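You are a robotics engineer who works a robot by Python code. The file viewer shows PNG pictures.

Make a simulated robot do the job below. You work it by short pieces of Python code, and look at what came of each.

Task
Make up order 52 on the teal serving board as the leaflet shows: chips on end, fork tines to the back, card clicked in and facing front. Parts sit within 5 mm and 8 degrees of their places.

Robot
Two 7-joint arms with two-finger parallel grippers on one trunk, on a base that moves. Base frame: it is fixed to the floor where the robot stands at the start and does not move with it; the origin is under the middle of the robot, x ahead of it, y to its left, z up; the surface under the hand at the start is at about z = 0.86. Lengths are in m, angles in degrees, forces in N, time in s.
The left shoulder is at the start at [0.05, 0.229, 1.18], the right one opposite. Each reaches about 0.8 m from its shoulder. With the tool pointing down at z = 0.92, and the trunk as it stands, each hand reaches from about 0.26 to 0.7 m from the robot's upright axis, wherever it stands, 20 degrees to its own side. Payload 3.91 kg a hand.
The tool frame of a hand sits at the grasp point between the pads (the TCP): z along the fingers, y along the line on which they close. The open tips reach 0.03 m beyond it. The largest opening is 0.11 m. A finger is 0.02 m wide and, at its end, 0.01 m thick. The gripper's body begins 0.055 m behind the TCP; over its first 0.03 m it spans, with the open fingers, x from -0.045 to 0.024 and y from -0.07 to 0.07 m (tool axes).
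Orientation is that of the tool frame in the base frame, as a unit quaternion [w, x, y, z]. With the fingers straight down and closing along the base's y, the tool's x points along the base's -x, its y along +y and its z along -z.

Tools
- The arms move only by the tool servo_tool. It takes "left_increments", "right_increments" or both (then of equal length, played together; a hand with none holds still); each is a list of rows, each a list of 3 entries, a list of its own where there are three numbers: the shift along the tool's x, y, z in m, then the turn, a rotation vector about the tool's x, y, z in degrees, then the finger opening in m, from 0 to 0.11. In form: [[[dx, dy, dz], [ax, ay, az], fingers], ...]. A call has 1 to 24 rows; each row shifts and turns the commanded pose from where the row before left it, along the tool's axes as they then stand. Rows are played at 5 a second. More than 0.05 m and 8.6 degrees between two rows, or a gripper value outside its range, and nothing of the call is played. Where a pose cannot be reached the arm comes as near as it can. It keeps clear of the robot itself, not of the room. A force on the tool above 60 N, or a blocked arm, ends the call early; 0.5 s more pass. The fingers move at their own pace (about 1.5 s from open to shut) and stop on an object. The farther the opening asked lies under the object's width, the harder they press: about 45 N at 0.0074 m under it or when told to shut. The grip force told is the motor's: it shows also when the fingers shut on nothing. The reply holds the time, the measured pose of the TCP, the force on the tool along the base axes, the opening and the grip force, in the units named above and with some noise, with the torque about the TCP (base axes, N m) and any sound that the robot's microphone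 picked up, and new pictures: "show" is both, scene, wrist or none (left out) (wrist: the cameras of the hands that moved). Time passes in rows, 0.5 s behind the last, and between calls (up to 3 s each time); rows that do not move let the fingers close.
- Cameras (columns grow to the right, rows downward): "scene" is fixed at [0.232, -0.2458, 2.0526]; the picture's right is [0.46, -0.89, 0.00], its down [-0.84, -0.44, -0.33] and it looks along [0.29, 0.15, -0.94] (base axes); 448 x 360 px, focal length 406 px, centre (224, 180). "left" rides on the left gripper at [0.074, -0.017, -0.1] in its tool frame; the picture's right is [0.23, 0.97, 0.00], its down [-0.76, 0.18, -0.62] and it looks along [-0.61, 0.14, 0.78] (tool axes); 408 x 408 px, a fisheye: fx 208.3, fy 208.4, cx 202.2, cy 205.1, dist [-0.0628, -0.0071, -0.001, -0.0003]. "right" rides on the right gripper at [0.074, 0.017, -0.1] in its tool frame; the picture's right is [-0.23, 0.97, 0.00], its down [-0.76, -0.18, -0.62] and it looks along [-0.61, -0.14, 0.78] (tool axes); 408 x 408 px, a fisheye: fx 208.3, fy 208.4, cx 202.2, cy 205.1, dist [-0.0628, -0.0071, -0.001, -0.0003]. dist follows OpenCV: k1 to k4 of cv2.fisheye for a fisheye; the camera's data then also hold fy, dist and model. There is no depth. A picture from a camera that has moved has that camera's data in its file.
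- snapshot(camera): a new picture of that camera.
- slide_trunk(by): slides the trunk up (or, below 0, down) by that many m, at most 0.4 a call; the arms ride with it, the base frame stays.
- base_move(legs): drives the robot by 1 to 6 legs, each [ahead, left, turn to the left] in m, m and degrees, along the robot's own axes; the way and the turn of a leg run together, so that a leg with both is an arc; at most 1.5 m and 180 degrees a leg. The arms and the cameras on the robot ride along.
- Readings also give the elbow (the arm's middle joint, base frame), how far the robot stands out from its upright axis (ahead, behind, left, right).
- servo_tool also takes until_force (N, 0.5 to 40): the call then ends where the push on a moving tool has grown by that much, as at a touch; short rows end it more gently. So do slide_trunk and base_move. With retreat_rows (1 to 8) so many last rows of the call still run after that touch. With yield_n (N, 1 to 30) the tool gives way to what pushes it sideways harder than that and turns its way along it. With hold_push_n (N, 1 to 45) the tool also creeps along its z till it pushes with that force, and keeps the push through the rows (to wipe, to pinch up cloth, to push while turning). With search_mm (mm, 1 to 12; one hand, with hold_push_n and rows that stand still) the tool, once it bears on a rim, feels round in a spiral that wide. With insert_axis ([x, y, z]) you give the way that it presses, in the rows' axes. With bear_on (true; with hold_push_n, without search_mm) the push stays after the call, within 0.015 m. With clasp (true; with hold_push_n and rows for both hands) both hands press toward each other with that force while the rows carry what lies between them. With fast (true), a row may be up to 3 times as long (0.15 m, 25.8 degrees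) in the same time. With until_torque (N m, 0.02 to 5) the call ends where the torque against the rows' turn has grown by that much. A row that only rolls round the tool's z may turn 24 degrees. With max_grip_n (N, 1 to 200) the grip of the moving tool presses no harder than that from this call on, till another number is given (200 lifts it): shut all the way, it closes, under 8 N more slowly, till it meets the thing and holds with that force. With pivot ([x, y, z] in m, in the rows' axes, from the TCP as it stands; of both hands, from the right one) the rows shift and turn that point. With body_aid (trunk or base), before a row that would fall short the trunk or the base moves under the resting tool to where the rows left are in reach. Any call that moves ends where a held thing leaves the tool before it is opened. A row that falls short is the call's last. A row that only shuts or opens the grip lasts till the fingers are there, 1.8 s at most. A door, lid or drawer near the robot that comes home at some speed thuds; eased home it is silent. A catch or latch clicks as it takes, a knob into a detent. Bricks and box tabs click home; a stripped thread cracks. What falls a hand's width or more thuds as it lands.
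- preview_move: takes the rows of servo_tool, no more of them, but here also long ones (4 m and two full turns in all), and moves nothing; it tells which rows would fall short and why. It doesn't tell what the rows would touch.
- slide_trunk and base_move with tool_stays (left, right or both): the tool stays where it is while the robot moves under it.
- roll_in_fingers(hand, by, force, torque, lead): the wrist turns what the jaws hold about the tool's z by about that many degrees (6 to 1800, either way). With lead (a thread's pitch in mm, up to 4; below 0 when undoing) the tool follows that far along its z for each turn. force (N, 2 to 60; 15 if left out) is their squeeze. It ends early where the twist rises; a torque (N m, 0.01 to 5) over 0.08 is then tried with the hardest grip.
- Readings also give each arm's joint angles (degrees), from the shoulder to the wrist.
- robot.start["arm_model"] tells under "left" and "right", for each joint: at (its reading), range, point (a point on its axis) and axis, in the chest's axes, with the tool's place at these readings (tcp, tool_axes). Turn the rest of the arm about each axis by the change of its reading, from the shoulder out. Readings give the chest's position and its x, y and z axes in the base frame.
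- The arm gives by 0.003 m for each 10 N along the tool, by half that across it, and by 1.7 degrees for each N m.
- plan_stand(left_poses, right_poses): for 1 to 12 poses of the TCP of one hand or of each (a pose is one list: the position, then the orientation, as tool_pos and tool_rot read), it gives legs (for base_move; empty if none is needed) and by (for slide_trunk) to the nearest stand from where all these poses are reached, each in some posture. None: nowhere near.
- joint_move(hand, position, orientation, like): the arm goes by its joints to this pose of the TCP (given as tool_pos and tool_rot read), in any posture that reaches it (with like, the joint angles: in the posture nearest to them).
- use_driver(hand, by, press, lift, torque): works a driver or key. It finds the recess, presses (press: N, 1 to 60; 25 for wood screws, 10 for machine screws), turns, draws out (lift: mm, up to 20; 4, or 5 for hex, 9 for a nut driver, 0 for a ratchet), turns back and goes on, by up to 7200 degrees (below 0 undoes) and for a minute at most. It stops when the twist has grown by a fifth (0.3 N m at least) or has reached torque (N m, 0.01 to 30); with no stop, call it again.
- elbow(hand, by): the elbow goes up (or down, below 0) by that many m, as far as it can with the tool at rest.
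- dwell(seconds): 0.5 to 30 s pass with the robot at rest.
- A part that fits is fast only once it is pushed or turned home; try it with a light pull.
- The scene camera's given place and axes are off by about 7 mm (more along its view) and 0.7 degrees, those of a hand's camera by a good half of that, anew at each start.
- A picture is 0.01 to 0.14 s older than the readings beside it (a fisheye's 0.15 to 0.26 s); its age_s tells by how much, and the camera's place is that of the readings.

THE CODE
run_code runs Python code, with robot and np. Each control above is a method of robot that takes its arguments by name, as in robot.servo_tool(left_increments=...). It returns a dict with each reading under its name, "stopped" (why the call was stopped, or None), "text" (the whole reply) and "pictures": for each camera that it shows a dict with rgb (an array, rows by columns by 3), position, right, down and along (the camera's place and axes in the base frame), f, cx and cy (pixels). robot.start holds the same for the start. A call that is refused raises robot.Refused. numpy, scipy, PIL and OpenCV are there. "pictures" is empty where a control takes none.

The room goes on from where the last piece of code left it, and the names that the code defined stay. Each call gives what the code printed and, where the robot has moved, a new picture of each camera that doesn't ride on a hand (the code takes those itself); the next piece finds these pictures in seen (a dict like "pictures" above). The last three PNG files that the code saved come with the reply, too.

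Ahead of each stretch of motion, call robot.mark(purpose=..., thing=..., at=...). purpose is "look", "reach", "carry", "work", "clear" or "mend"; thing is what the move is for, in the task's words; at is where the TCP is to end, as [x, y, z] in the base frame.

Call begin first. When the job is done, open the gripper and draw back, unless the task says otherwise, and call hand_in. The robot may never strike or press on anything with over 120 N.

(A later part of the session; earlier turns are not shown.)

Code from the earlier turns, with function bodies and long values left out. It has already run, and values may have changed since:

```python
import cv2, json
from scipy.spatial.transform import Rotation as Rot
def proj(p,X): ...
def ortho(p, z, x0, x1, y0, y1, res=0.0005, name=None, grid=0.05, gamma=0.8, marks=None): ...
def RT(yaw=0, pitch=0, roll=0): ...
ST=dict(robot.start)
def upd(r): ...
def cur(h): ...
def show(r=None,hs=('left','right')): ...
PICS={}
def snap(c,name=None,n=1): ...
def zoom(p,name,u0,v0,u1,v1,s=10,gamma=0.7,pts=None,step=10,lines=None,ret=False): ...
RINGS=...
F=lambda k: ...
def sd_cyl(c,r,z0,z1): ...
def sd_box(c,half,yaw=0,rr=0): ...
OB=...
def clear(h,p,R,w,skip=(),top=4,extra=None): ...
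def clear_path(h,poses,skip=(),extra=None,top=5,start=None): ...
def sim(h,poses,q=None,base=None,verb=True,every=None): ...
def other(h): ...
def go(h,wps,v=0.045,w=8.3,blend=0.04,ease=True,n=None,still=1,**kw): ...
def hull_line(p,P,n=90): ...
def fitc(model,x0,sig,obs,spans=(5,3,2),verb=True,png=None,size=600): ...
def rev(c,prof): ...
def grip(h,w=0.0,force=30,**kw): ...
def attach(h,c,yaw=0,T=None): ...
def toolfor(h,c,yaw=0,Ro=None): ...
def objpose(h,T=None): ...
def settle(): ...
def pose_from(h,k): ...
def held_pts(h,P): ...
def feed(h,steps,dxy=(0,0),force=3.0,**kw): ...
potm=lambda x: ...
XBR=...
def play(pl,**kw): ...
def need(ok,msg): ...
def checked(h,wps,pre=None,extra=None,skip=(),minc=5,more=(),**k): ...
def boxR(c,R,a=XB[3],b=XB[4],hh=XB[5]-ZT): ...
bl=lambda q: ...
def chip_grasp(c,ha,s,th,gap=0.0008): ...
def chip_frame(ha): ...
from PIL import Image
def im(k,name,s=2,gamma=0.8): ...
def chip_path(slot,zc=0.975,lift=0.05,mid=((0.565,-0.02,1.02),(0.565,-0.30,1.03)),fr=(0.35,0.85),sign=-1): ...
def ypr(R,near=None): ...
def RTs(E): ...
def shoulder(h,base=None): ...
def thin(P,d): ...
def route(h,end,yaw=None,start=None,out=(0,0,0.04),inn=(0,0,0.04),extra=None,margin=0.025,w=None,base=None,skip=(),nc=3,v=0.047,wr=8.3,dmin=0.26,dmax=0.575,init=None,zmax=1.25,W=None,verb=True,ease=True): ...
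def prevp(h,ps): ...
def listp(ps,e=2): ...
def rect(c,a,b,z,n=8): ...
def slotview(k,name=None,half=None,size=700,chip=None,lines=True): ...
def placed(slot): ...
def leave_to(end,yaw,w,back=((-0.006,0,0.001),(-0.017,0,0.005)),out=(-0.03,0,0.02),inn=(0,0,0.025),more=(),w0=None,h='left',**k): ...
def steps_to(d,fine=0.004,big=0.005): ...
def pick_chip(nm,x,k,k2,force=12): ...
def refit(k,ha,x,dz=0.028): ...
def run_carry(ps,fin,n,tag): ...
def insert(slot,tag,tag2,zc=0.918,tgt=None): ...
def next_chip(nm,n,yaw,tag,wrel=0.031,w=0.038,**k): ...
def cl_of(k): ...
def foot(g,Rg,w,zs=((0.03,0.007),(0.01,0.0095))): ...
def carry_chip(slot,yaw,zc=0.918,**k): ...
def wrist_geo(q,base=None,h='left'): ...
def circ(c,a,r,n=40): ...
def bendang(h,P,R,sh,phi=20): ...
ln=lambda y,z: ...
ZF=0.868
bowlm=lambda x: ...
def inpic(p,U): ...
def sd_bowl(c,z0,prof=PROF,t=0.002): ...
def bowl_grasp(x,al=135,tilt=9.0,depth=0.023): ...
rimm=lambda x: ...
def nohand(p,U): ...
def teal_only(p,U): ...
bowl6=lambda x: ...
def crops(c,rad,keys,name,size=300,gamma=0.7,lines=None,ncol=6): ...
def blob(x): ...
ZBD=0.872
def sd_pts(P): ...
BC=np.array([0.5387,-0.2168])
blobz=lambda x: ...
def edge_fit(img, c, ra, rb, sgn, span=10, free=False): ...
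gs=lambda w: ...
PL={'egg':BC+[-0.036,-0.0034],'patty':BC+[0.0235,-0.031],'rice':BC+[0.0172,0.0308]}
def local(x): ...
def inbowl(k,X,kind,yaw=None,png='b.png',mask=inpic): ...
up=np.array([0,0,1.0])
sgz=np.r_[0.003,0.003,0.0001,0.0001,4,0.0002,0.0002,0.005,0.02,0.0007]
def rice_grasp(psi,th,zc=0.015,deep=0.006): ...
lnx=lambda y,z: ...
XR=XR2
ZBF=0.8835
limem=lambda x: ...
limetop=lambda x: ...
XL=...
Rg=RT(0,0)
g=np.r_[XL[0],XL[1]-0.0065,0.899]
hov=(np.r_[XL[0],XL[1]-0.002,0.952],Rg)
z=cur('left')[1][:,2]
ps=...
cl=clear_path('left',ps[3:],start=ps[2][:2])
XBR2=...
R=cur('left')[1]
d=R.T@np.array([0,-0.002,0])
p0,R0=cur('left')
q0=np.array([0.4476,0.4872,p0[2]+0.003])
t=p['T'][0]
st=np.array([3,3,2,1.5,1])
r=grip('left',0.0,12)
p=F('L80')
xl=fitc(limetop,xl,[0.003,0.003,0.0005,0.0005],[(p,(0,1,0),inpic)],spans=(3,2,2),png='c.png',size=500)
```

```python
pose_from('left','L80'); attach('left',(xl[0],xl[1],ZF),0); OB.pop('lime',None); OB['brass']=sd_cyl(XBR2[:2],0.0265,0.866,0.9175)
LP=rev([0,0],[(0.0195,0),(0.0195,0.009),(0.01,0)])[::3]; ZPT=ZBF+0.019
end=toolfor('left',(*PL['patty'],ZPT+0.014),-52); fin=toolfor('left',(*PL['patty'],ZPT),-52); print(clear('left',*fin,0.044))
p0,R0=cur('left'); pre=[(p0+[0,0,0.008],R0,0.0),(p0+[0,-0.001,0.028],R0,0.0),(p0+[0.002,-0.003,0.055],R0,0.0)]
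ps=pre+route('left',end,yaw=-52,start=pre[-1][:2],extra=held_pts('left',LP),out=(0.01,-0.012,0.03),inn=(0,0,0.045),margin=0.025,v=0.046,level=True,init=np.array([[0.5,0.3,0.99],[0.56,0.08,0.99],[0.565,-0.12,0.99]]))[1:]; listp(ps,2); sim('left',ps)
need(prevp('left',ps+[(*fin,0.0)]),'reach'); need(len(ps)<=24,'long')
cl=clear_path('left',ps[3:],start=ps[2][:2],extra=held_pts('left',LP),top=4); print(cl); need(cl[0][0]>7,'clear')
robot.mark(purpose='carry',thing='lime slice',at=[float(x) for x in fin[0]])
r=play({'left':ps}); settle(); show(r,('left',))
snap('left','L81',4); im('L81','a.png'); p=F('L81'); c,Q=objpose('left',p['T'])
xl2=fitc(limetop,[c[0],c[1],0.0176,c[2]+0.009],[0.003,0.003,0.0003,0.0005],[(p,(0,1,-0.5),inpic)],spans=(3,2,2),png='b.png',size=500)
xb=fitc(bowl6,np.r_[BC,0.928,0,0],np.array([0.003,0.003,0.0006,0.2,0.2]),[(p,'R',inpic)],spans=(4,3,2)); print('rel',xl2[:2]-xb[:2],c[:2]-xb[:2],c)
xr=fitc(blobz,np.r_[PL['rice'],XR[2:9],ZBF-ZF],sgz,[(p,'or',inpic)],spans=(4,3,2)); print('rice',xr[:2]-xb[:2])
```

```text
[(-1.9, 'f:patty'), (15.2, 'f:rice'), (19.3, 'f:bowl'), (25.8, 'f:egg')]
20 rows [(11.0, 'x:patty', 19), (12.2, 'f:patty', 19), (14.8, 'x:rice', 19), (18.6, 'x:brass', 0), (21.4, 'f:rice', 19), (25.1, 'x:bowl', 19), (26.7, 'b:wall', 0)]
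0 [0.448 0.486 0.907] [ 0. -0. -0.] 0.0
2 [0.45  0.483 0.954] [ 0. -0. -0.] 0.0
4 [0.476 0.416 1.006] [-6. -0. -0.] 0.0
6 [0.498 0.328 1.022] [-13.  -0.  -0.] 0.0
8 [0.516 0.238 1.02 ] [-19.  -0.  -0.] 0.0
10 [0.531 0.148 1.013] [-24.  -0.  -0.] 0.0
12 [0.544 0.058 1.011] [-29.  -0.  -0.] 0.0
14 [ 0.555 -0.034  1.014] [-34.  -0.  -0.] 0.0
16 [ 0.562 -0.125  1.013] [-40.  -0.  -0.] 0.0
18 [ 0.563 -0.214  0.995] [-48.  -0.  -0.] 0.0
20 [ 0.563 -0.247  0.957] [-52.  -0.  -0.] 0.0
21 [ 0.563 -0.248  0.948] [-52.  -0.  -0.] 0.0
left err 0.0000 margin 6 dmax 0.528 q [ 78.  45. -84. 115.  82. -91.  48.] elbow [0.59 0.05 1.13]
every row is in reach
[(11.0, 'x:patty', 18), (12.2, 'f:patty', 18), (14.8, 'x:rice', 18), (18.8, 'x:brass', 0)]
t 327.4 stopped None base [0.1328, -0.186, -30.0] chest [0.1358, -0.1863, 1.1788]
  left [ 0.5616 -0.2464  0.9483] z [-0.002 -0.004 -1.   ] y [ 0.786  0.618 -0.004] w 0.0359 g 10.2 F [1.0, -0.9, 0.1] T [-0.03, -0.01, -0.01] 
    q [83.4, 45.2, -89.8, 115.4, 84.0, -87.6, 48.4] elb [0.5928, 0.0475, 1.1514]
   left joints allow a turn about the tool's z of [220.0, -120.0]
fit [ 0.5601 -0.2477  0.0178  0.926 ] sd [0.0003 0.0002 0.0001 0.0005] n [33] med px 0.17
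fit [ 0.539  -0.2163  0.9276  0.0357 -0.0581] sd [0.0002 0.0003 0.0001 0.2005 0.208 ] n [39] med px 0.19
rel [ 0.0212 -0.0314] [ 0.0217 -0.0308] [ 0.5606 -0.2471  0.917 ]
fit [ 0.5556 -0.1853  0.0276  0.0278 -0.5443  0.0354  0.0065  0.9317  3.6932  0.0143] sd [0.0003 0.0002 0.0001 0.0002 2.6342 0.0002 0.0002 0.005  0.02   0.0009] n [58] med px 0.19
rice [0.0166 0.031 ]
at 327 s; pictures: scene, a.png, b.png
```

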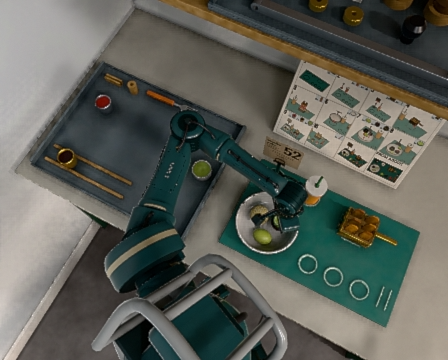

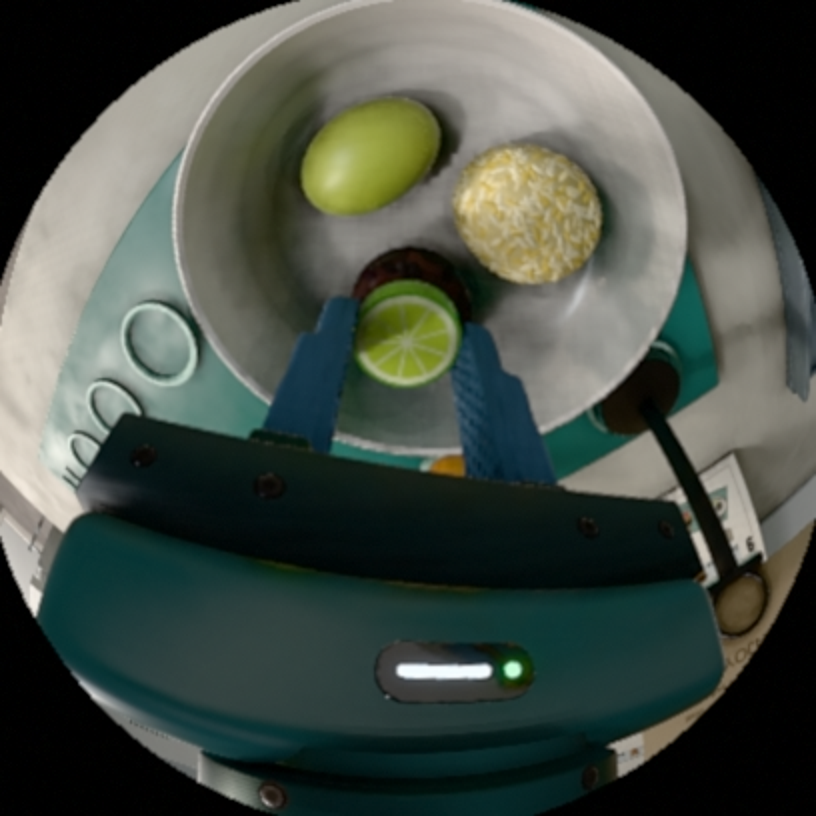

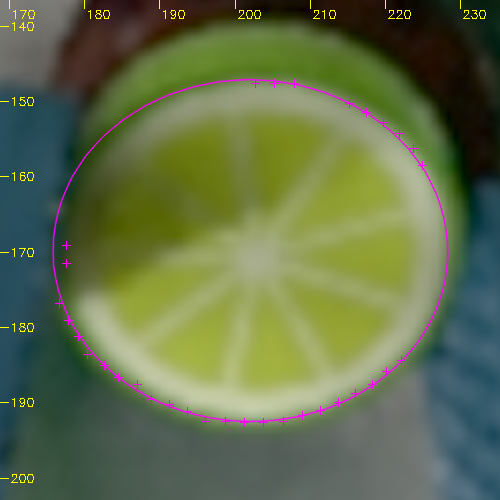

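```python
pose_from('left','L81'); z0=cur('left')[0][2]
r=feed('left',[3.5,3.5,2.5,1.5,1.2,1,1,1,1,1,1,1],dxy=(0.0018,-0.0002),force=1.8); show(None,('left',)); print('sank',z0-cur('left')[0][2])
snap('left','L82',4); im('L82','a.png'); p=F('L82'); c,Q=objpose('left',p['T']); pose_from('left','L82')
xb=fitc(bowl6,np.r_[BC,0.928,0,0],np.array([0.003,0.003,0.0006,0.2,0.2]),[(p,'R',inpic)],spans=(4,3,2)); print('rel',c[:2]-xb[:2],c)
crops((0.604,0.032,0.89),0.05,[k for k in PICS if k[0] in'LR'],'b.png')
gpot=lambda x:rev(x,[(x[2],ZF),(x[5],ZF+0.012),(x[6],ZF+0.026),(x[3],x[4]-0.002),(x[3],x[4])])
XG=fitc(gpot,[0.604,0.032,0.02,0.03,0.91,0.024,0.027],[0.003,0.003,0.004,0.003,0.004,0.004,0.004],[(F(k),'lite',inpic) for k in('L45','L46','L3','R9','R0','S81' if 'S81' in PICS else 'S77')],spans=(4,3,2),png='c.png',size=320)
```

```text
t 329.6 stopped stopped in row 8 (left hand): the force on the tool changed by as much as was asked; the commanded pose now lies on the row's line, as far along as the tool got base [0.1328, -0.186, -30.0] chest [0.1358, -0.1863, 1.1788]
  left [ 0.5647 -0.2483  0.9359] z [-0.003 -0.001 -1.   ] y [ 0.786  0.618 -0.003] w 0.0359 g 10.4 F [-0.4, 0.5, 0.5] T [0.02, 0.0, 0.02] 
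    q [82.0, 45.1, -90.6, 114.5, 82.4, -86.5, 47.8] elb [0.5953, 0.0505, 1.1446]
sank 0.012282225170999306
fit [ 0.5399 -0.2165  0.9277  0.0075 -0.0444] sd [0.0003 0.0003 0.0001 0.1918 0.1939] n [33] med px 0.17
rel [ 0.024 -0.031] [ 0.5639 -0.2476  0.9043]
fit [0.6014 0.0319 0.019  0.0297 0.9084 0.0278 0.0292] sd [0.0001 0.0002 0.0005 0.0002 0.0003 0.0002 0.0002] n [32, 26, 52, 56, 26, 55] med px 0.26
at 330 s; pictures: scene, a.png, b.png, c.png
```

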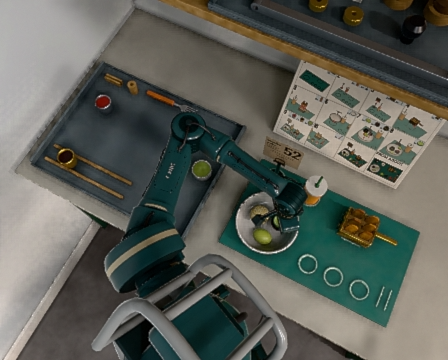

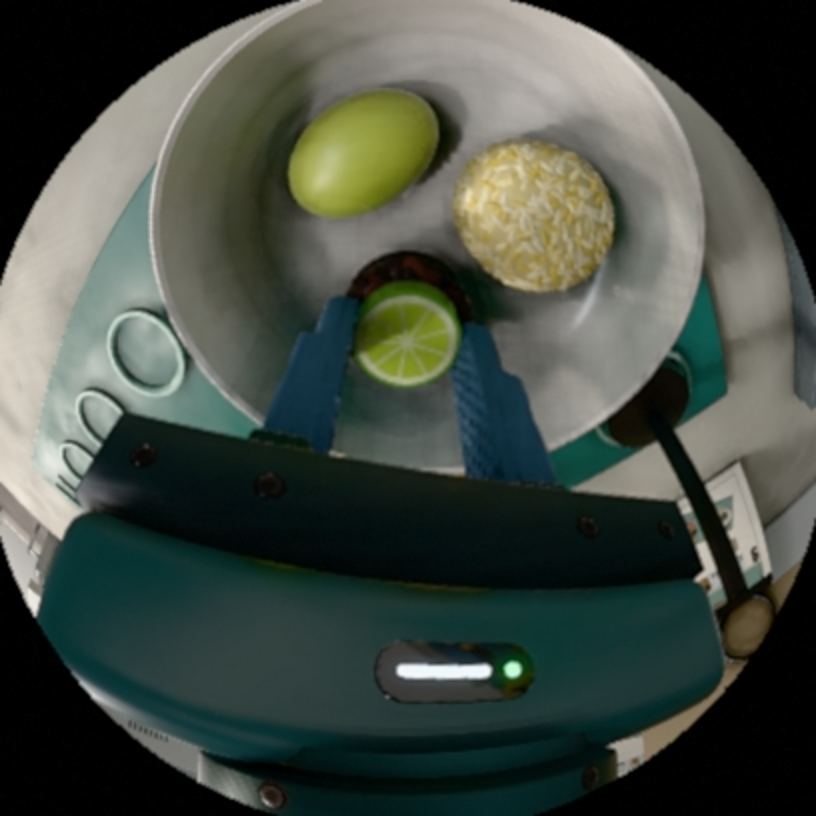

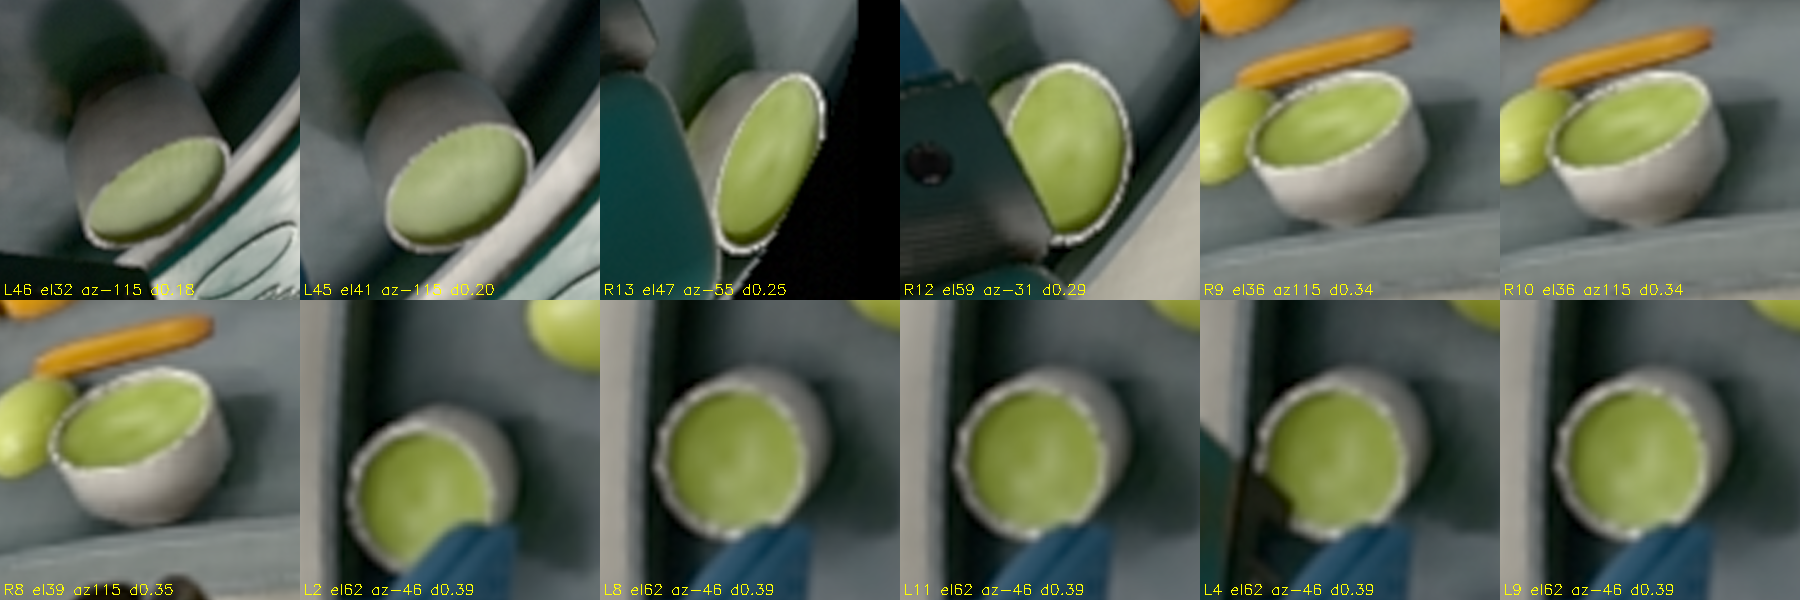

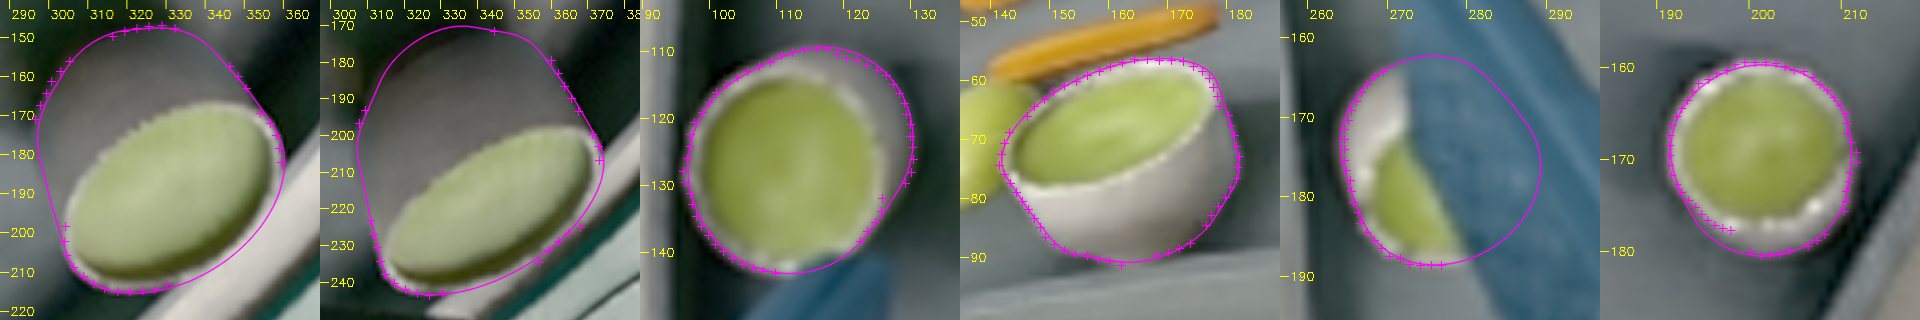

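```python
OB['lime']=sd_cyl(PL['patty'],0.0195,0.904,0.9135); OB['green']=sd_cyl(XG[:2],0.0298,0.866,0.9085)
Rg=RT(-82,0); g=np.r_[XG[:2],0.885+0.03]; hov=(g+[0,0,0.045],Rg); print(clear('left',g,Rg,0.072))
ps=leave_to(hov,-30,0.072,back=(0.008*up,0.026*up),w0=0.046,out=0.03*up,inn=(0,0,0.02),more=[(g,Rg,0.072)],margin=0.025); sim('left',ps)
ps[2]=(ps[2][0],ps[2][1],0.05); listp(ps,2); cl=clear_path('left',ps[2:],start=ps[1][:2]); print(cl); need(cl[0][0]>7,'clear')
robot.mark(purpose='clear',thing='lime slice',at=[float(x) for x in ps[1][0]])
r=grip('left',0.046,12); print(r.get('heard'),ST['left_wrist_force'])
robot.mark(purpose='reach',thing='green pot',at=[float(x) for x in g])
r=play({'left':ps}); settle(); show(r,('left',))
snap('left','L83',4); snap('right','R83',4); snap('scene','S83',4); im('L83','a.png')
XG2=fitc(gpot,XG,[0.003,0.003,0.001,0.0005,0.001,0.001,0.001],[(F('L83'),'lite',inpic)],spans=(4,3,2),png='b.png')
ortho(F('S83'),0.91,0.44,0.64,-0.32,-0.12,0.0003,'c.png',grid=0,marks=[(*PL['patty'],0.02),(*PL['rice'],0.028),(*PL['egg'],0)])
```

```text
[(6.2, 'f:green'), (19.0, 'f:trayfloor'), (27.0, 'f:counter'), (27.6, 'f:trayR')]
10 rows [(20.6, 'f:bowl', 0), (22.4, 'f:green', 9), (22.6, 'f:rice', 0), (26.7, 'f:lime', 0), (31.8, 'f:patty', 0), (32.5, 'b:card', 4), (41.3, 'f:card', 4)]
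every row is in reach
left err 0.0000 margin 15 dmax 0.362 q [ 85.  99. -92. 126.  87. -84. -25.] elbow [0.42 0.27 1.18]
0 [ 0.565 -0.248  0.943] [-52.   0.  -0.] 0.046
2 [ 0.565 -0.244  0.975] [-52.   0.  -0.] 0.05
4 [ 0.574 -0.18   0.984] [-59.   0.  -0.] 0.072
6 [ 0.584 -0.097  0.983] [-68.   0.  -0.] 0.072
8 [ 0.595 -0.015  0.979] [-77.   0.  -0.] 0.072
10 [0.601 0.03  0.968] [-82.   0.  -0.] 0.072
11 [0.601 0.032 0.96 ] [-82.  -0.   0.] 0.072
[(22.4, 'f:green', 9), (22.4, 'f:rice', 0), (22.8, 'f:lime', 0), (24.7, 'f:bowl', 4), (30.5, 'f:patty', 0)]
None [-0.5, -0.3, 0.0]
t 333.5 stopped None base [0.1328, -0.186, -30.0] chest [0.1343, -0.186, 1.1752]
  left [0.6021 0.0323 0.9588] z [ 0.    -0.003 -1.   ] y [ 0.991  0.137 -0.   ] w 0.0722 g 0.1 F [0.5, 0.0, 0.6] T [0.02, 0.02, -0.01] 
    q [79.6, 99.2, -86.2, 125.8, 87.7, -83.6, -25.5] elb [0.4199, 0.2714, 1.18]
   left joints allow a turn about the tool's z of [140.0, -190.0]
fit [0.6011 0.032  0.019  0.0291 0.9084 0.0287 0.0289] sd [0.0002 0.0004 0.001  0.0002 0.0009 0.0004 0.0011] n [56] med px 0.16
at 333 s; pictures: scene, a.png, b.png, c.png
```

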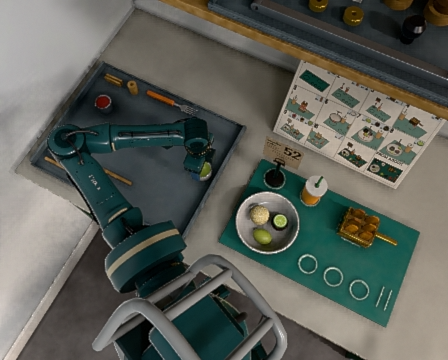

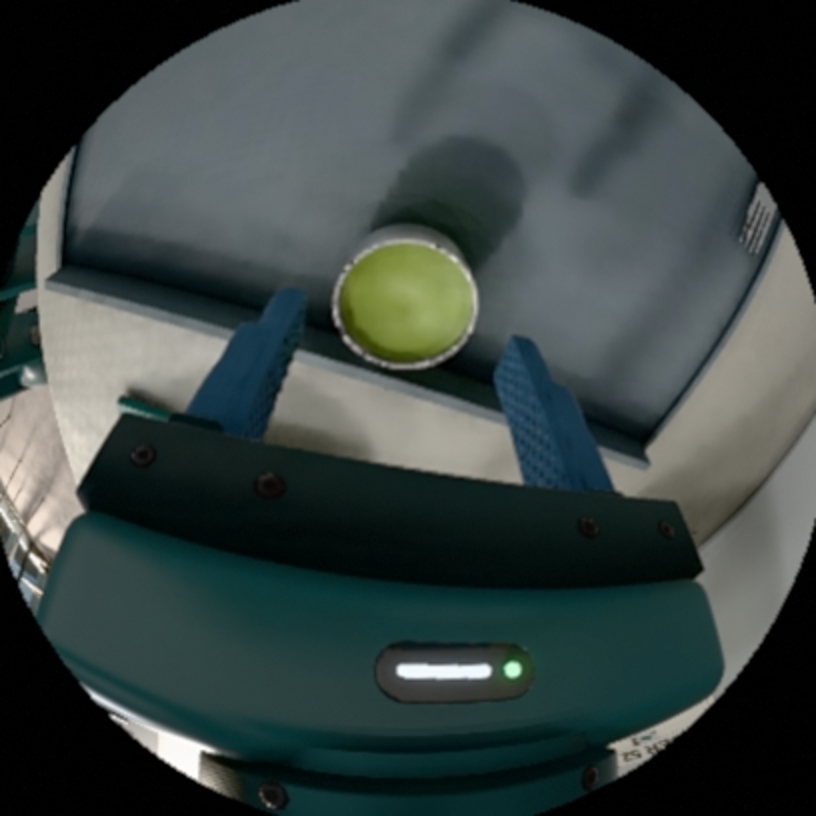

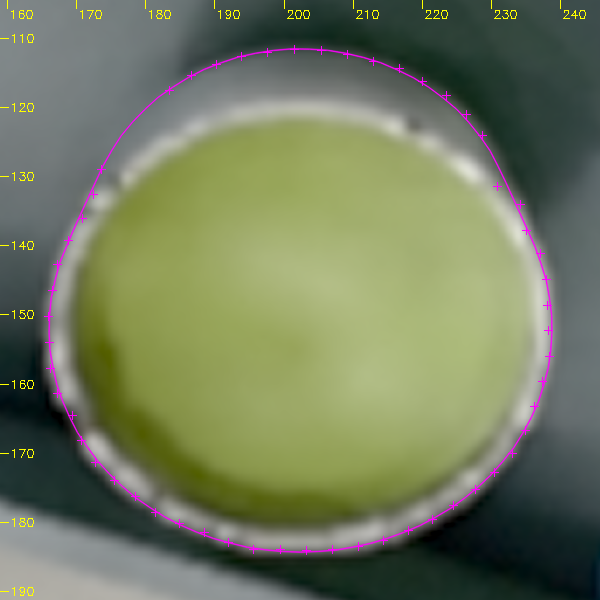

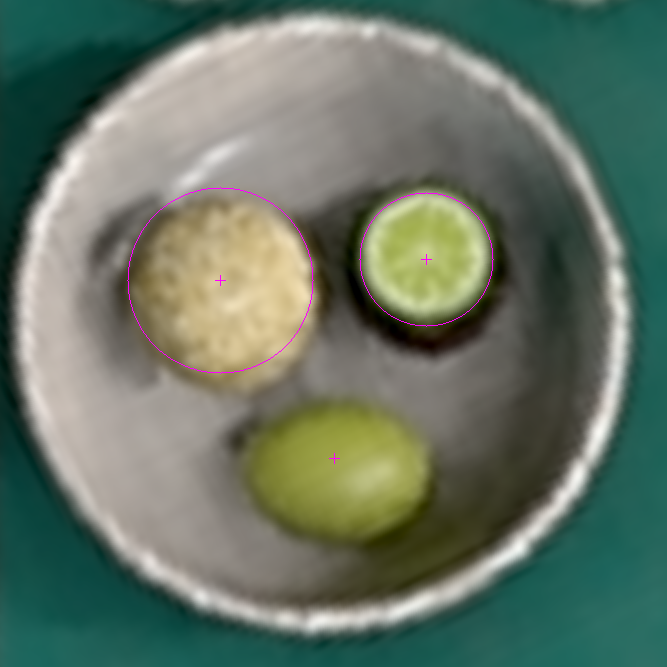

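```python
XG=XG2; pose_from('left','L83'); g=np.r_[XG[:2],0.913]
r=go('left',[(g,Rg,0.072)],v=0.018,still=0); print(cur('left')[0],ST['left_wrist_force'])
r=grip('left',0.0,22); settle(); show(None,('left',)); print(ST['left_mean force'])
snap('left','L84',4); im('L84','a.png'); p=F('L84'); print(p['T'][0])
def tilted(prof):
    P=rev([0,0],prof); return lambda x:P@Rot.from_rotvec(np.radians([x[3],x[4],0])).as_matrix().T+x[:3]
GPROF=[(XG[2],0),(XG[5],0.012),(XG[6],0.026),(XG[3],XG[4]-ZF-0.002),(XG[3],XG[4]-ZF)]; gm=tilted(GPROF)
xg=fitc(gm,[XG[0],XG[1],ZF,0,0],[0.003,0.003,0.0005,0.5,0.5],[(p,'lite',inpic)],spans=(4,3,2),png='b.png')
```

```text
[0.5996 0.0317 0.914 ] [0.5, 0.9, 0.0]
t 336.5 stopped None base [0.1328, -0.186, -30.0] chest [0.1343, -0.186, 1.1752]
  left [0.5997 0.0317 0.9141] z [-0.005  0.004 -1.   ] y [ 0.991  0.137 -0.004] w 0.0571 g 19.6 F [-0.3, 0.3, 1.2] T [-0.02, 0.0, 0.02] 
    q [74.6, 97.3, -90.7, 124.3, 82.5, -76.1, -24.3] elb [0.4306, 0.2647, 1.1787]
[-0.09, 0.16, 0.12]
[0.6008 0.0316 0.9138]
fit [ 0.6005  0.0317  0.8685  0.241  -0.0899] sd [0.0002 0.0003 0.0003 0.6723 0.5005] n [41] med px 0.21
at 337 s; pictures: scene, a.png, b.png
```

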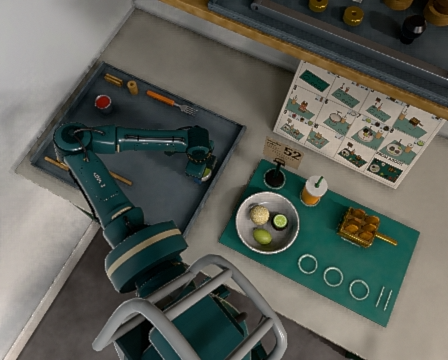

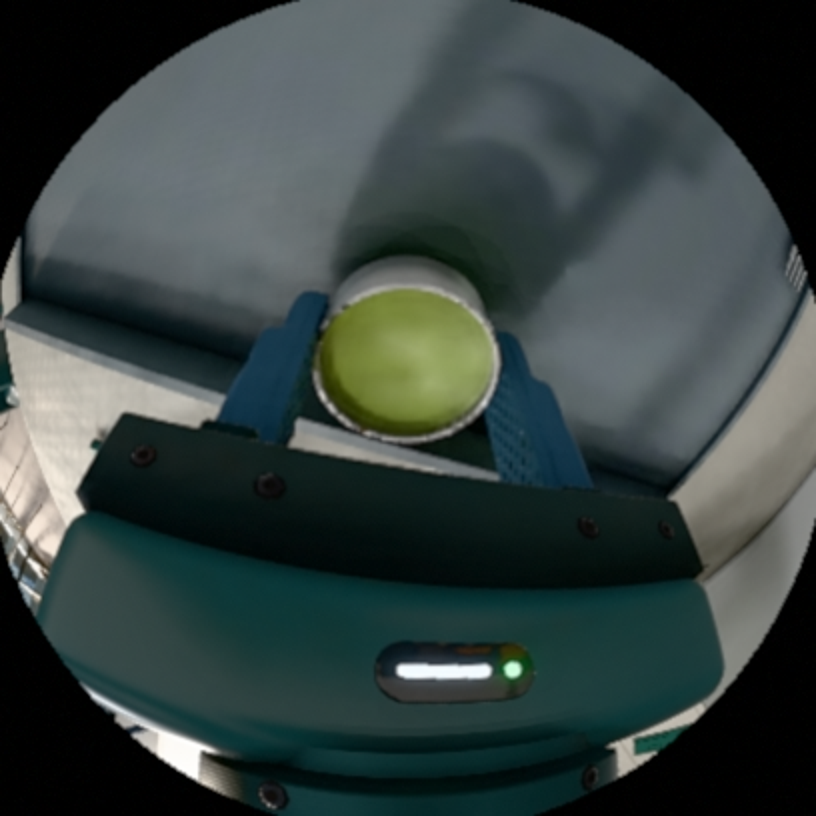

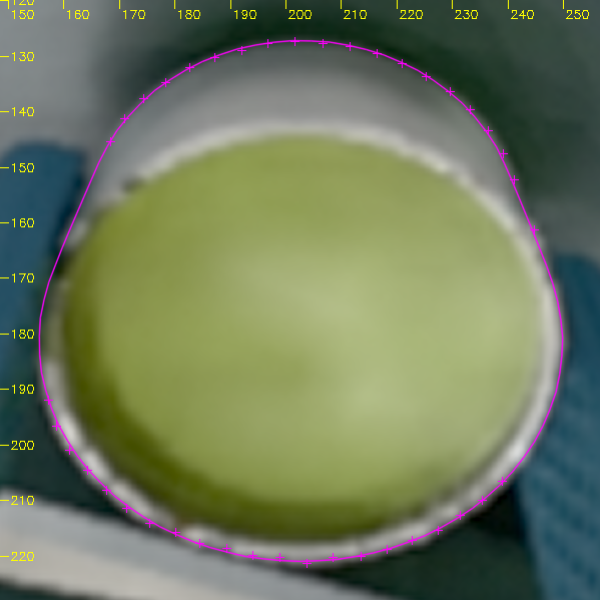

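```python
pose_from('left','L84'); attach('left',(xg[0],xg[1],ZF),0); OB.pop('green',None)
def carry_pot(nm,prof,ring,dyaw,tag,init,kind,pre=None,out=(0,0,0.07),v=0.04,**k):
    PT=np.vstack([rev([0,0],prof)[::3],[[0,0,0]]]); R_=np.array(RINGS[ring][:2])
    end=toolfor('left',(*R_,ZBD+0.018),dyaw); fin=toolfor('left',(*R_,ZBD),dyaw); other('left'); print(clear('left',*fin,ST['left_width']+0.014),np.linalg.norm(fin[0]-0.19*fin[1][:,2]-shoulder('left')))
    ps=route('left',end,yaw=dyaw,extra=held_pts('left',PT),out=out,inn=(0,0,0.05),margin=0.025,v=v,level=True,init=np.array(init),start=pre[-1][:2] if pre else None,**k)
    if pre: ps=pre+ps[1:]
    listp(ps,3); sim('left',ps); need(prevp('left',ps+[(*fin,0.0)]),'reach'); need(len(ps)<=24,'long')
    cl=clear_path('left',ps[3:],start=ps[2][:2],extra=held_pts('left',PT),top=4); print(cl); need(cl[0][0]>10,'clear')
    robot.mark(purpose='carry',thing=nm,at=[float(x) for x in fin[0]])
    r=play({'left':ps}); settle(); show(r,('left',)); print(ST['left_mean force'])
    snap('left','L'+tag,4); snap('right','R'+tag,4); im('L'+tag,'a.png'); return look_pot(prof,ring,tag,kind)
def look_pot(prof,ring,tag,kind):
    p=F('L'+tag); c,Q=objpose('left',p['T']); m=tilted(prof); R_=np.array(RINGS[ring][:2])
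    x=fitc(m,[*c,0,0],[0.002,0.002,0.0007,1.5,1.5],[(p,kind,inpic)],spans=(3,2,2)); print('kin',c,'to ring',R_-c[:2],'fit to ring',R_-x[:2])
    ims=[]
    for k in('L','R'):
        p=F(k+tag); L=[proj(p,circ(np.r_[RINGS[q][:2],0.8755],np.array([0,0,1.]),0.025)) for q in('p1','p2','p3')]+[hull_line(p,m(x))]
        uv=proj(p,np.r_[R_,0.89]); h=0.075/np.linalg.norm(np.r_[R_,0.89]-p['position'])*p['f']
        ims.append(cv2.resize(zoom(p,None,uv[0]-h,uv[1]-h,uv[0]+h,uv[1]+h,400/h,0.7,lines=L,ret=True),(800,800)))
    Image.fromarray(np.hstack(ims)).save('b.png'); return c,x
c,x=carry_pot('green pot',GPROF,'p1',-8,'85',[[0.58,-0.06,1.0],[0.54,-0.18,1.01],[0.51,-0.3,1.0]],'R')
```

```text
[(17.6, 'f:board'), (29.6, 'f:counter'), (55.4, 'f:bowl'), (60.3, 'b:bowl')] 0.41917985102194394
16 rows [(6.5, 'x:trayfloor', 0), (14.5, 'x:counter', 0), (14.9, 'x:trayR', 0), (20.0, 'x:board', 15), (22.3, 'f:trayfloor', 0), (22.6, 'x:bowl', 12), (30.3, 'f:counter', 0)]
0 [0.601 0.032 0.927] [-82.  -0.  -0.] 0.0
3 [ 0.573 -0.015  0.996] [-84.  -0.  -0.] 0.0
6 [ 0.548 -0.129  1.   ] [-86.  -0.  -0.] 0.0
9 [ 0.522 -0.243  1.007] [-87.  -0.  -0.] 0.0
12 [ 0.498 -0.352  0.982] [-90.  -0.  -0.] 0.0
15 [ 0.494 -0.372  0.936] [-90.  -0.  -0.] 0.0
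left err 0.0000 margin 10 dmax 0.417 q [ 87.  19. -96. 102.  87. -84.  23.] elbow [ 0.59 -0.09  1.16]
every row is in reach
[(20.0, 'x:board', 12), (22.6, 'x:bowl', 9), (32.0, 'x:counter', 12), (35.5, 'x:rice', 4)]
t 340.7 stopped None base [0.1328, -0.186, -30.0] chest [0.1336, -0.1846, 1.1804]
  left [ 0.4964 -0.3733  0.9345] z [-0.001  0.001 -1.   ] y [ 1.     0.007 -0.001] w 0.0571 g 20.3 F [0.6, 0.3, -1.0] T [-0.01, -0.01, 0.02] 
    q [82.5, 19.1, -91.4, 101.3, 82.4, -87.8, 22.7] elb [0.5908, -0.0882, 1.141]
   left joints allow a turn about the tool's z of [190.0, -150.0]
[0.11, -0.02, -1.53]
fit [ 0.4955 -0.3733  0.8902  0.3339 -0.4105] sd [0.0006 0.0006 0.0004 1.3934 1.3292] n [31] med px 0.24
kin [ 0.4955 -0.3732  0.8896] to ring [-0.0017  0.0014] fit to ring [-0.0017  0.0015]
at 341 s; pictures: scene, a.png, b.png
```

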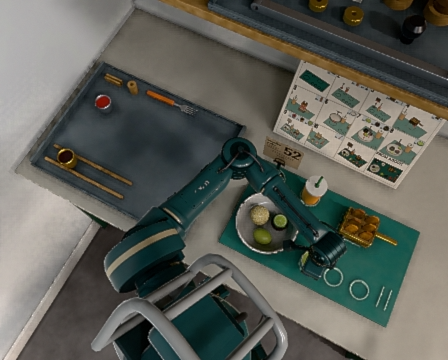

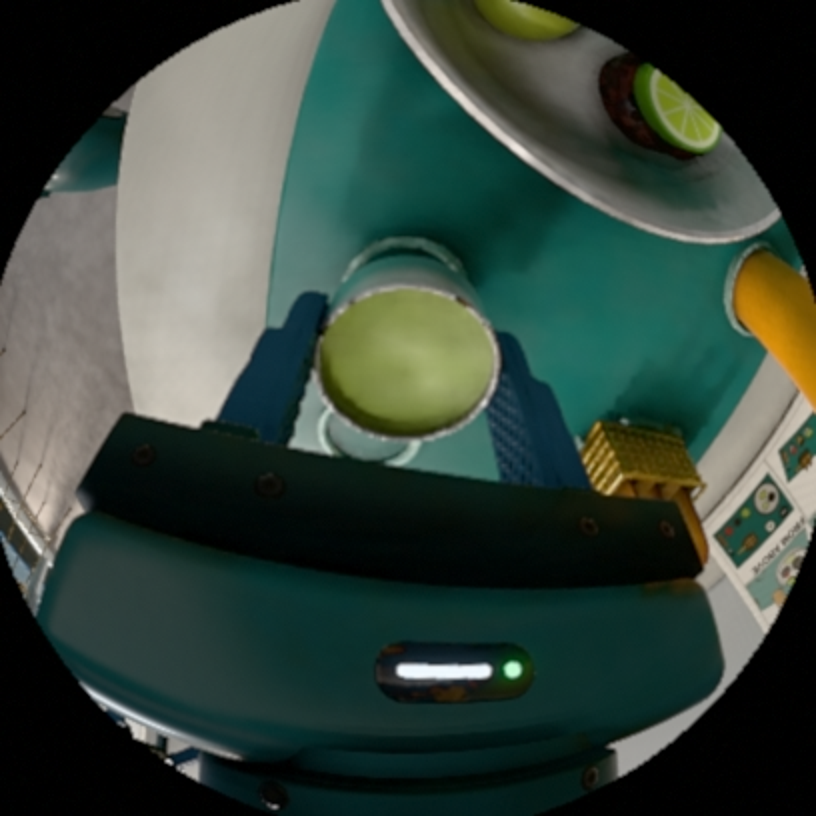

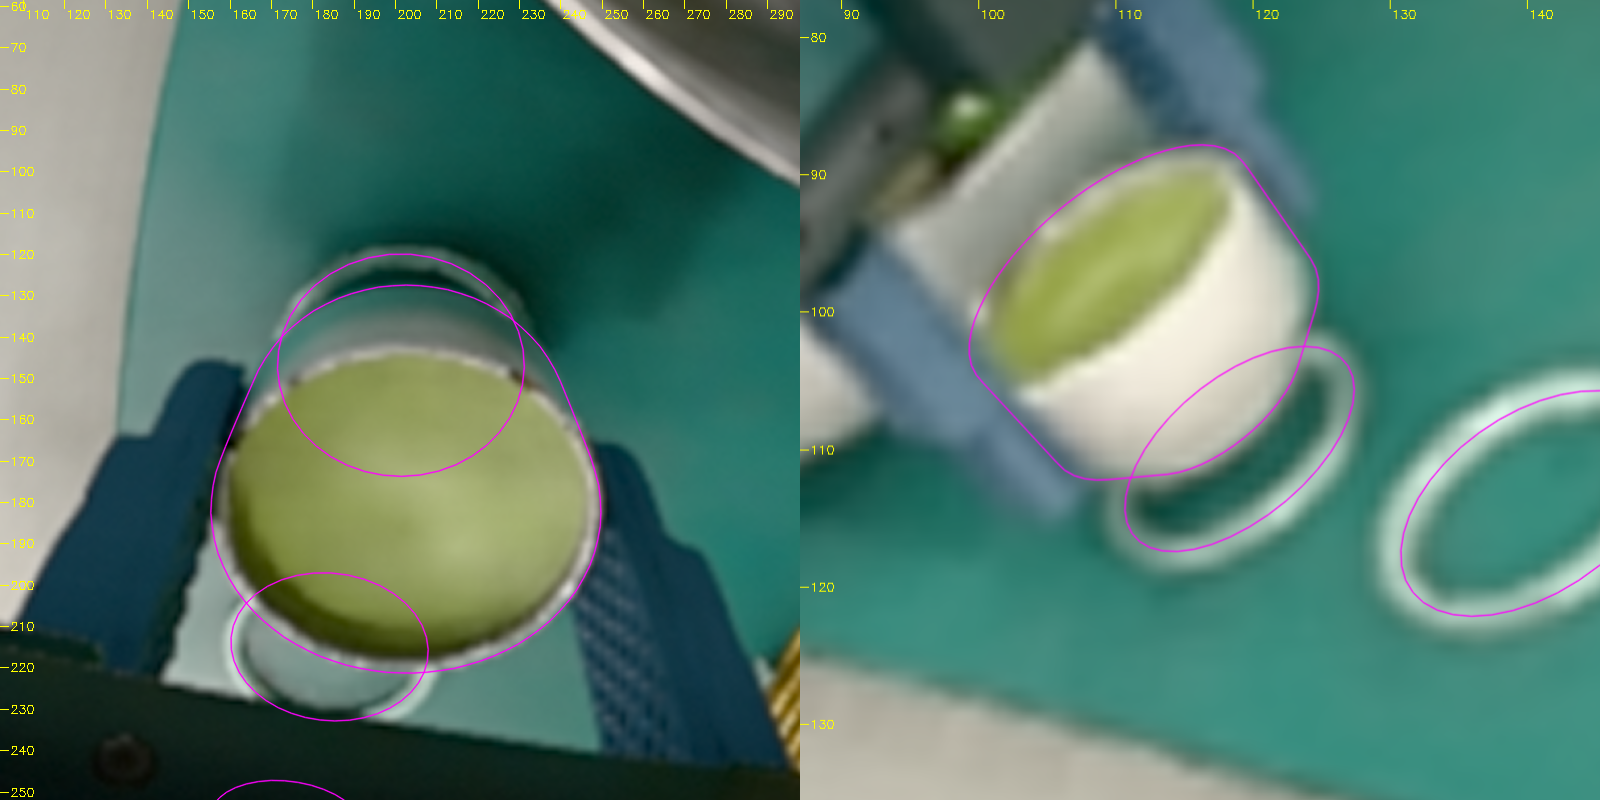

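```python
def set_down(tag,tag2,dxy,force=2.5,zb=ZBD):
    pose_from('left','L'+tag); c,_=objpose('left'); d=(c[2]-zb)*1000; z0=cur('left')[0][2]
    a=np.array([4,4,3,2]); st=list(a*(d-3)/a.sum())+[1.2]*6
    r=feed('left',st,dxy=dxy,force=force); show(None,('left',)); print('sank',z0-cur('left')[0][2])
    snap('left','L'+tag2,4); snap('right','R'+tag2,4); pose_from('left','L'+tag2)
set_down('85','86',(-0.0013,0.0013)); c,x=look_pot(GPROF,'p1','86','R')
```

```text
t 343.1 stopped stopped in row 10 (left hand): the force on the tool changed by as much as was asked; the commanded pose now lies on the row's line, as far along as the tool got base [0.1328, -0.186, -30.0] chest [0.1335, -0.1845, 1.1804]
  left [ 0.4929 -0.3714  0.9181] z [-0.001  0.001 -1.   ] y [ 1.     0.007 -0.001] w 0.0571 g 19.7 F [-0.1, 0.6, 1.3] T [0.02, 0.03, 0.01] 
    q [80.7, 19.1, -92.6, 101.1, 80.4, -86.4, 22.7] elb [0.5888, -0.0874, 1.1326]
sank 0.017315115761038058
fit [ 0.4926 -0.3715  0.8726 -0.3018  0.161 ] sd [0.0005 0.0007 0.0006 1.4021 1.2954] n [21] med px 0.16
kin [ 0.493  -0.3711  0.8721] to ring [ 0.0009 -0.0007] fit to ring [ 0.0013 -0.0003]
at 343 s; pictures: scene, b.png
```

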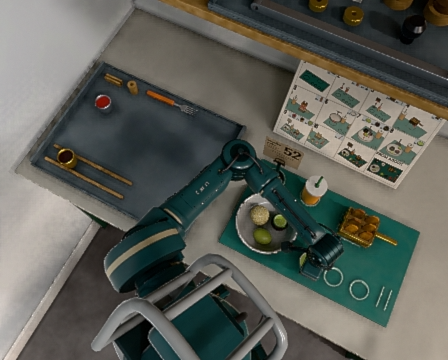

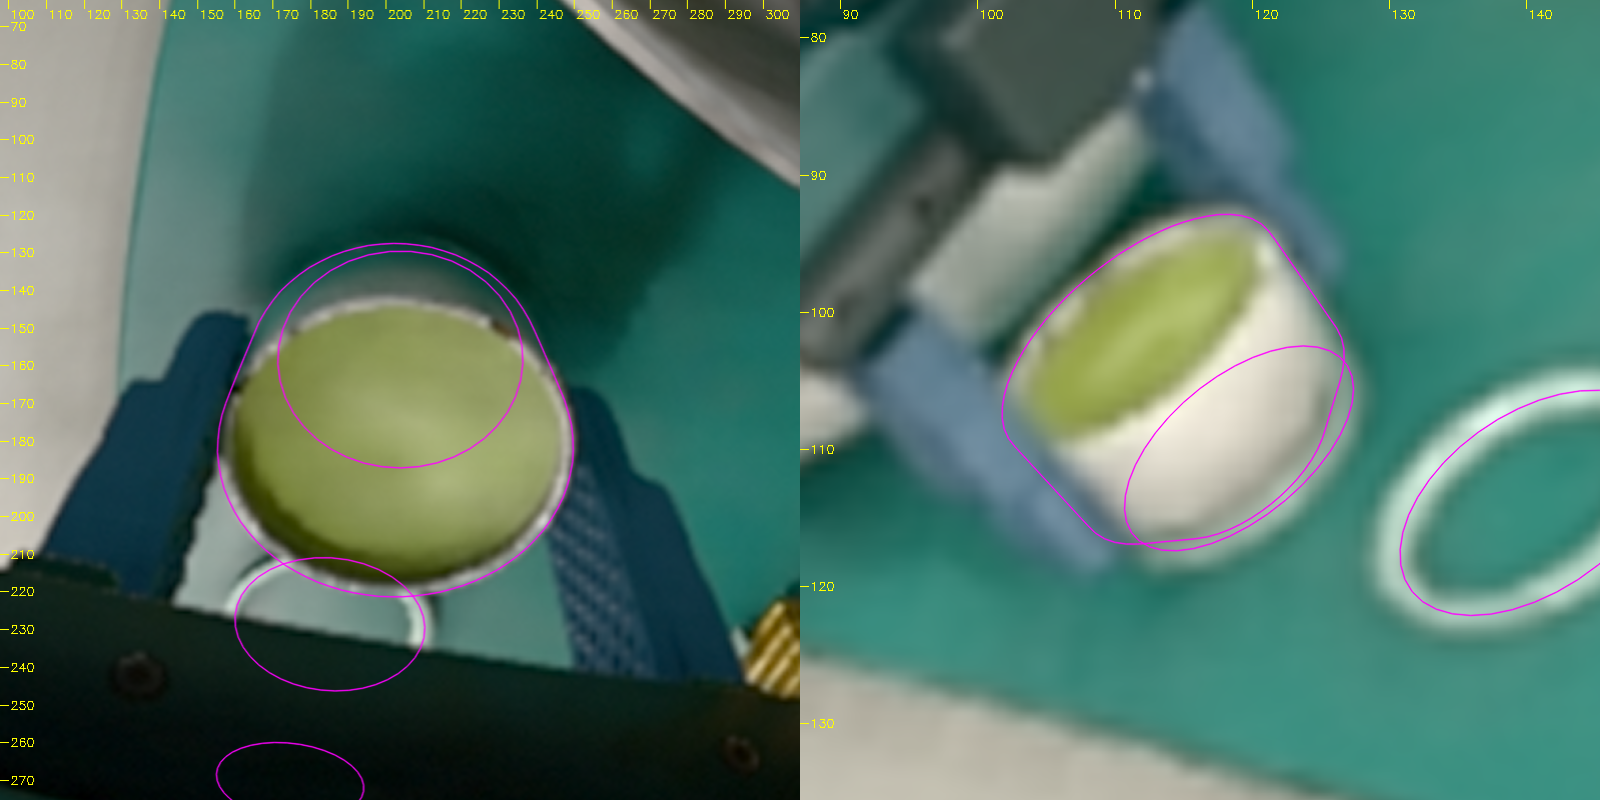

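```python
def next_pot(prev_nm,nm,xy,psi,zg,wrel,w,tag,init,**k):
    Rg=RT(psi,0); g=np.r_[xy,zg]; hov=(g+[0,0,0.048],Rg); print(clear('left',g,Rg,w),np.linalg.norm(g-0.19*Rg[:,2]-shoulder('left')))
    ps=leave_to(hov,psi-ypr(cur('left')[1])[0],w,back=(0.01*up,0.032*up),w0=wrel,out=0.035*up,inn=(0,0,0.02),more=[(g,Rg,w)],margin=0.028,W=max(w,wrel),init=np.array(init),**k); sim('left',ps)
    ps[2]=(ps[2][0],ps[2][1],wrel); listp(ps,3); cl=clear_path('left',ps[2:],start=ps[1][:2]); print(cl); need(cl[0][0]>7,'clear')
    robot.mark(purpose='clear',thing=prev_nm,at=[float(x) for x in ps[1][0]])
    r=grip('left',wrel,22); print(r.get('heard'),ST['left_wrist_force'])
    robot.mark(purpose='reach',thing=nm,at=[float(x) for x in g])
    k=max(0,len(ps)-24)
    if k: play({'left':ps[:k]})
    r=play({'left':ps[k:]}); settle(); show(r,('left',))
    snap('left','L'+tag,4); snap('right','R'+tag,4); snap('scene','S'+tag,4); im('L'+tag,'a.png'); return g,Rg
OB['green']=sd_cyl(RINGS['p1'][:2],0.0298,0.87,0.9125)
g,Rg=next_pot('green pot','brass pot',XBR2[:2],-78,0.923,0.07,0.067,'87',[[0.53,-0.17,1.0],[0.56,0.03,1.0],[0.5,0.25,1.0]])
cone=lambda x:rev(x,[(x[2],ZF),(x[3],x[4]-0.002),(x[3],x[4])])
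XBR3=fitc(cone,XBR2,[0.003,0.003,0.001,0.0007,0.0007],[(F('L87'),'or',inpic)],spans=(4,3,2),png='b.png')
xs=fitc(gm,[*RINGS['p1'][:2],ZBD,0,0],[0.003,0.003,0.0005,0.5,0.5],[(F('S87'),'R'),(F('R87'),'R',inpic)],spans=(3,2,2),png='c.png',size=400); print(xs[:2]-RINGS['p1'][:2])
```

```text
[(7.0, 'f:brass'), (17.0, 'f:rail2'), (17.1, 'f:rail1'), (25.7, 'f:trayF')] 0.46189214938537326
21 rows [(12.5, 'f:green', 0), (24.5, 'f:brass', 20), (25.8, 'f:bowl', 2), (44.9, 'f:rice', 4), (47.5, 'f:lime', 3), (49.6, 'b:wall', 20), (54.5, 'f:board', 0)]
every row is in reach
left err 0.0001 margin 1 dmax 0.457 q [  81.  144.  -96.   91.   97.  -79. -102.] elbow [0.19 0.28 1.21]
0 [ 0.493 -0.371  0.928] [-90.  -0.  -0.] 0.07
3 [ 0.498 -0.341  0.979] [-89.  -0.  -0.] 0.067
6 [ 0.517 -0.209  0.997] [-87.  -0.  -2.] 0.067
9 [ 0.532 -0.076  0.997] [-85.  -0.  -5.] 0.067
12 [0.527 0.059 0.992] [-83.  -1.  -5.] 0.067
15 [0.498 0.19  0.988] [-81.  -0.  -3.] 0.067
18 [0.467 0.321 0.988] [-79.  -0.  -1.] 0.067
21 [0.446 0.414 0.978] [-78.  -0.  -0.] 0.067
22 [0.445 0.419 0.971] [-78.  -0.   0.] 0.067
[(12.9, 'f:green', 0), (24.5, 'f:brass', 20), (25.8, 'f:bowl', 2), (44.9, 'f:rice', 4), (47.5, 'f:lime', 3)]
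None [0.4, -0.1, -0.1]
t 349.3 stopped None base [0.1328, -0.186, -30.0] chest [0.1346, -0.1858, 1.178]
  left [0.4497 0.4203 0.9691] z [-0.004  0.001 -1.   ] y [ 0.98   0.198 -0.004] w 0.0668 g 0.0 F [0.5, -0.2, -0.2] T [0.0, 0.0, 0.04] 
    q [86.9, 143.5, -94.3, 89.7, 92.5, -84.1, -102.8] elb [0.187, 0.2826, 1.1895]
   left joints allow a turn about the tool's z of [70.0, -270.0]
fit [0.444  0.4185 0.0194 0.0262 0.9173] sd [0.0002 0.0003 0.0004 0.0002 0.0007] n [51] med px 0.22
fit [ 0.4936 -0.3717  0.8736 -0.1121 -0.0178] sd [0.0004 0.0005 0.0006 0.522  0.4849] n [60, 49] med px 0.26
[-0.0003  0.0002]
at 349 s; pictures: scene, a.png, b.png, c.png
```

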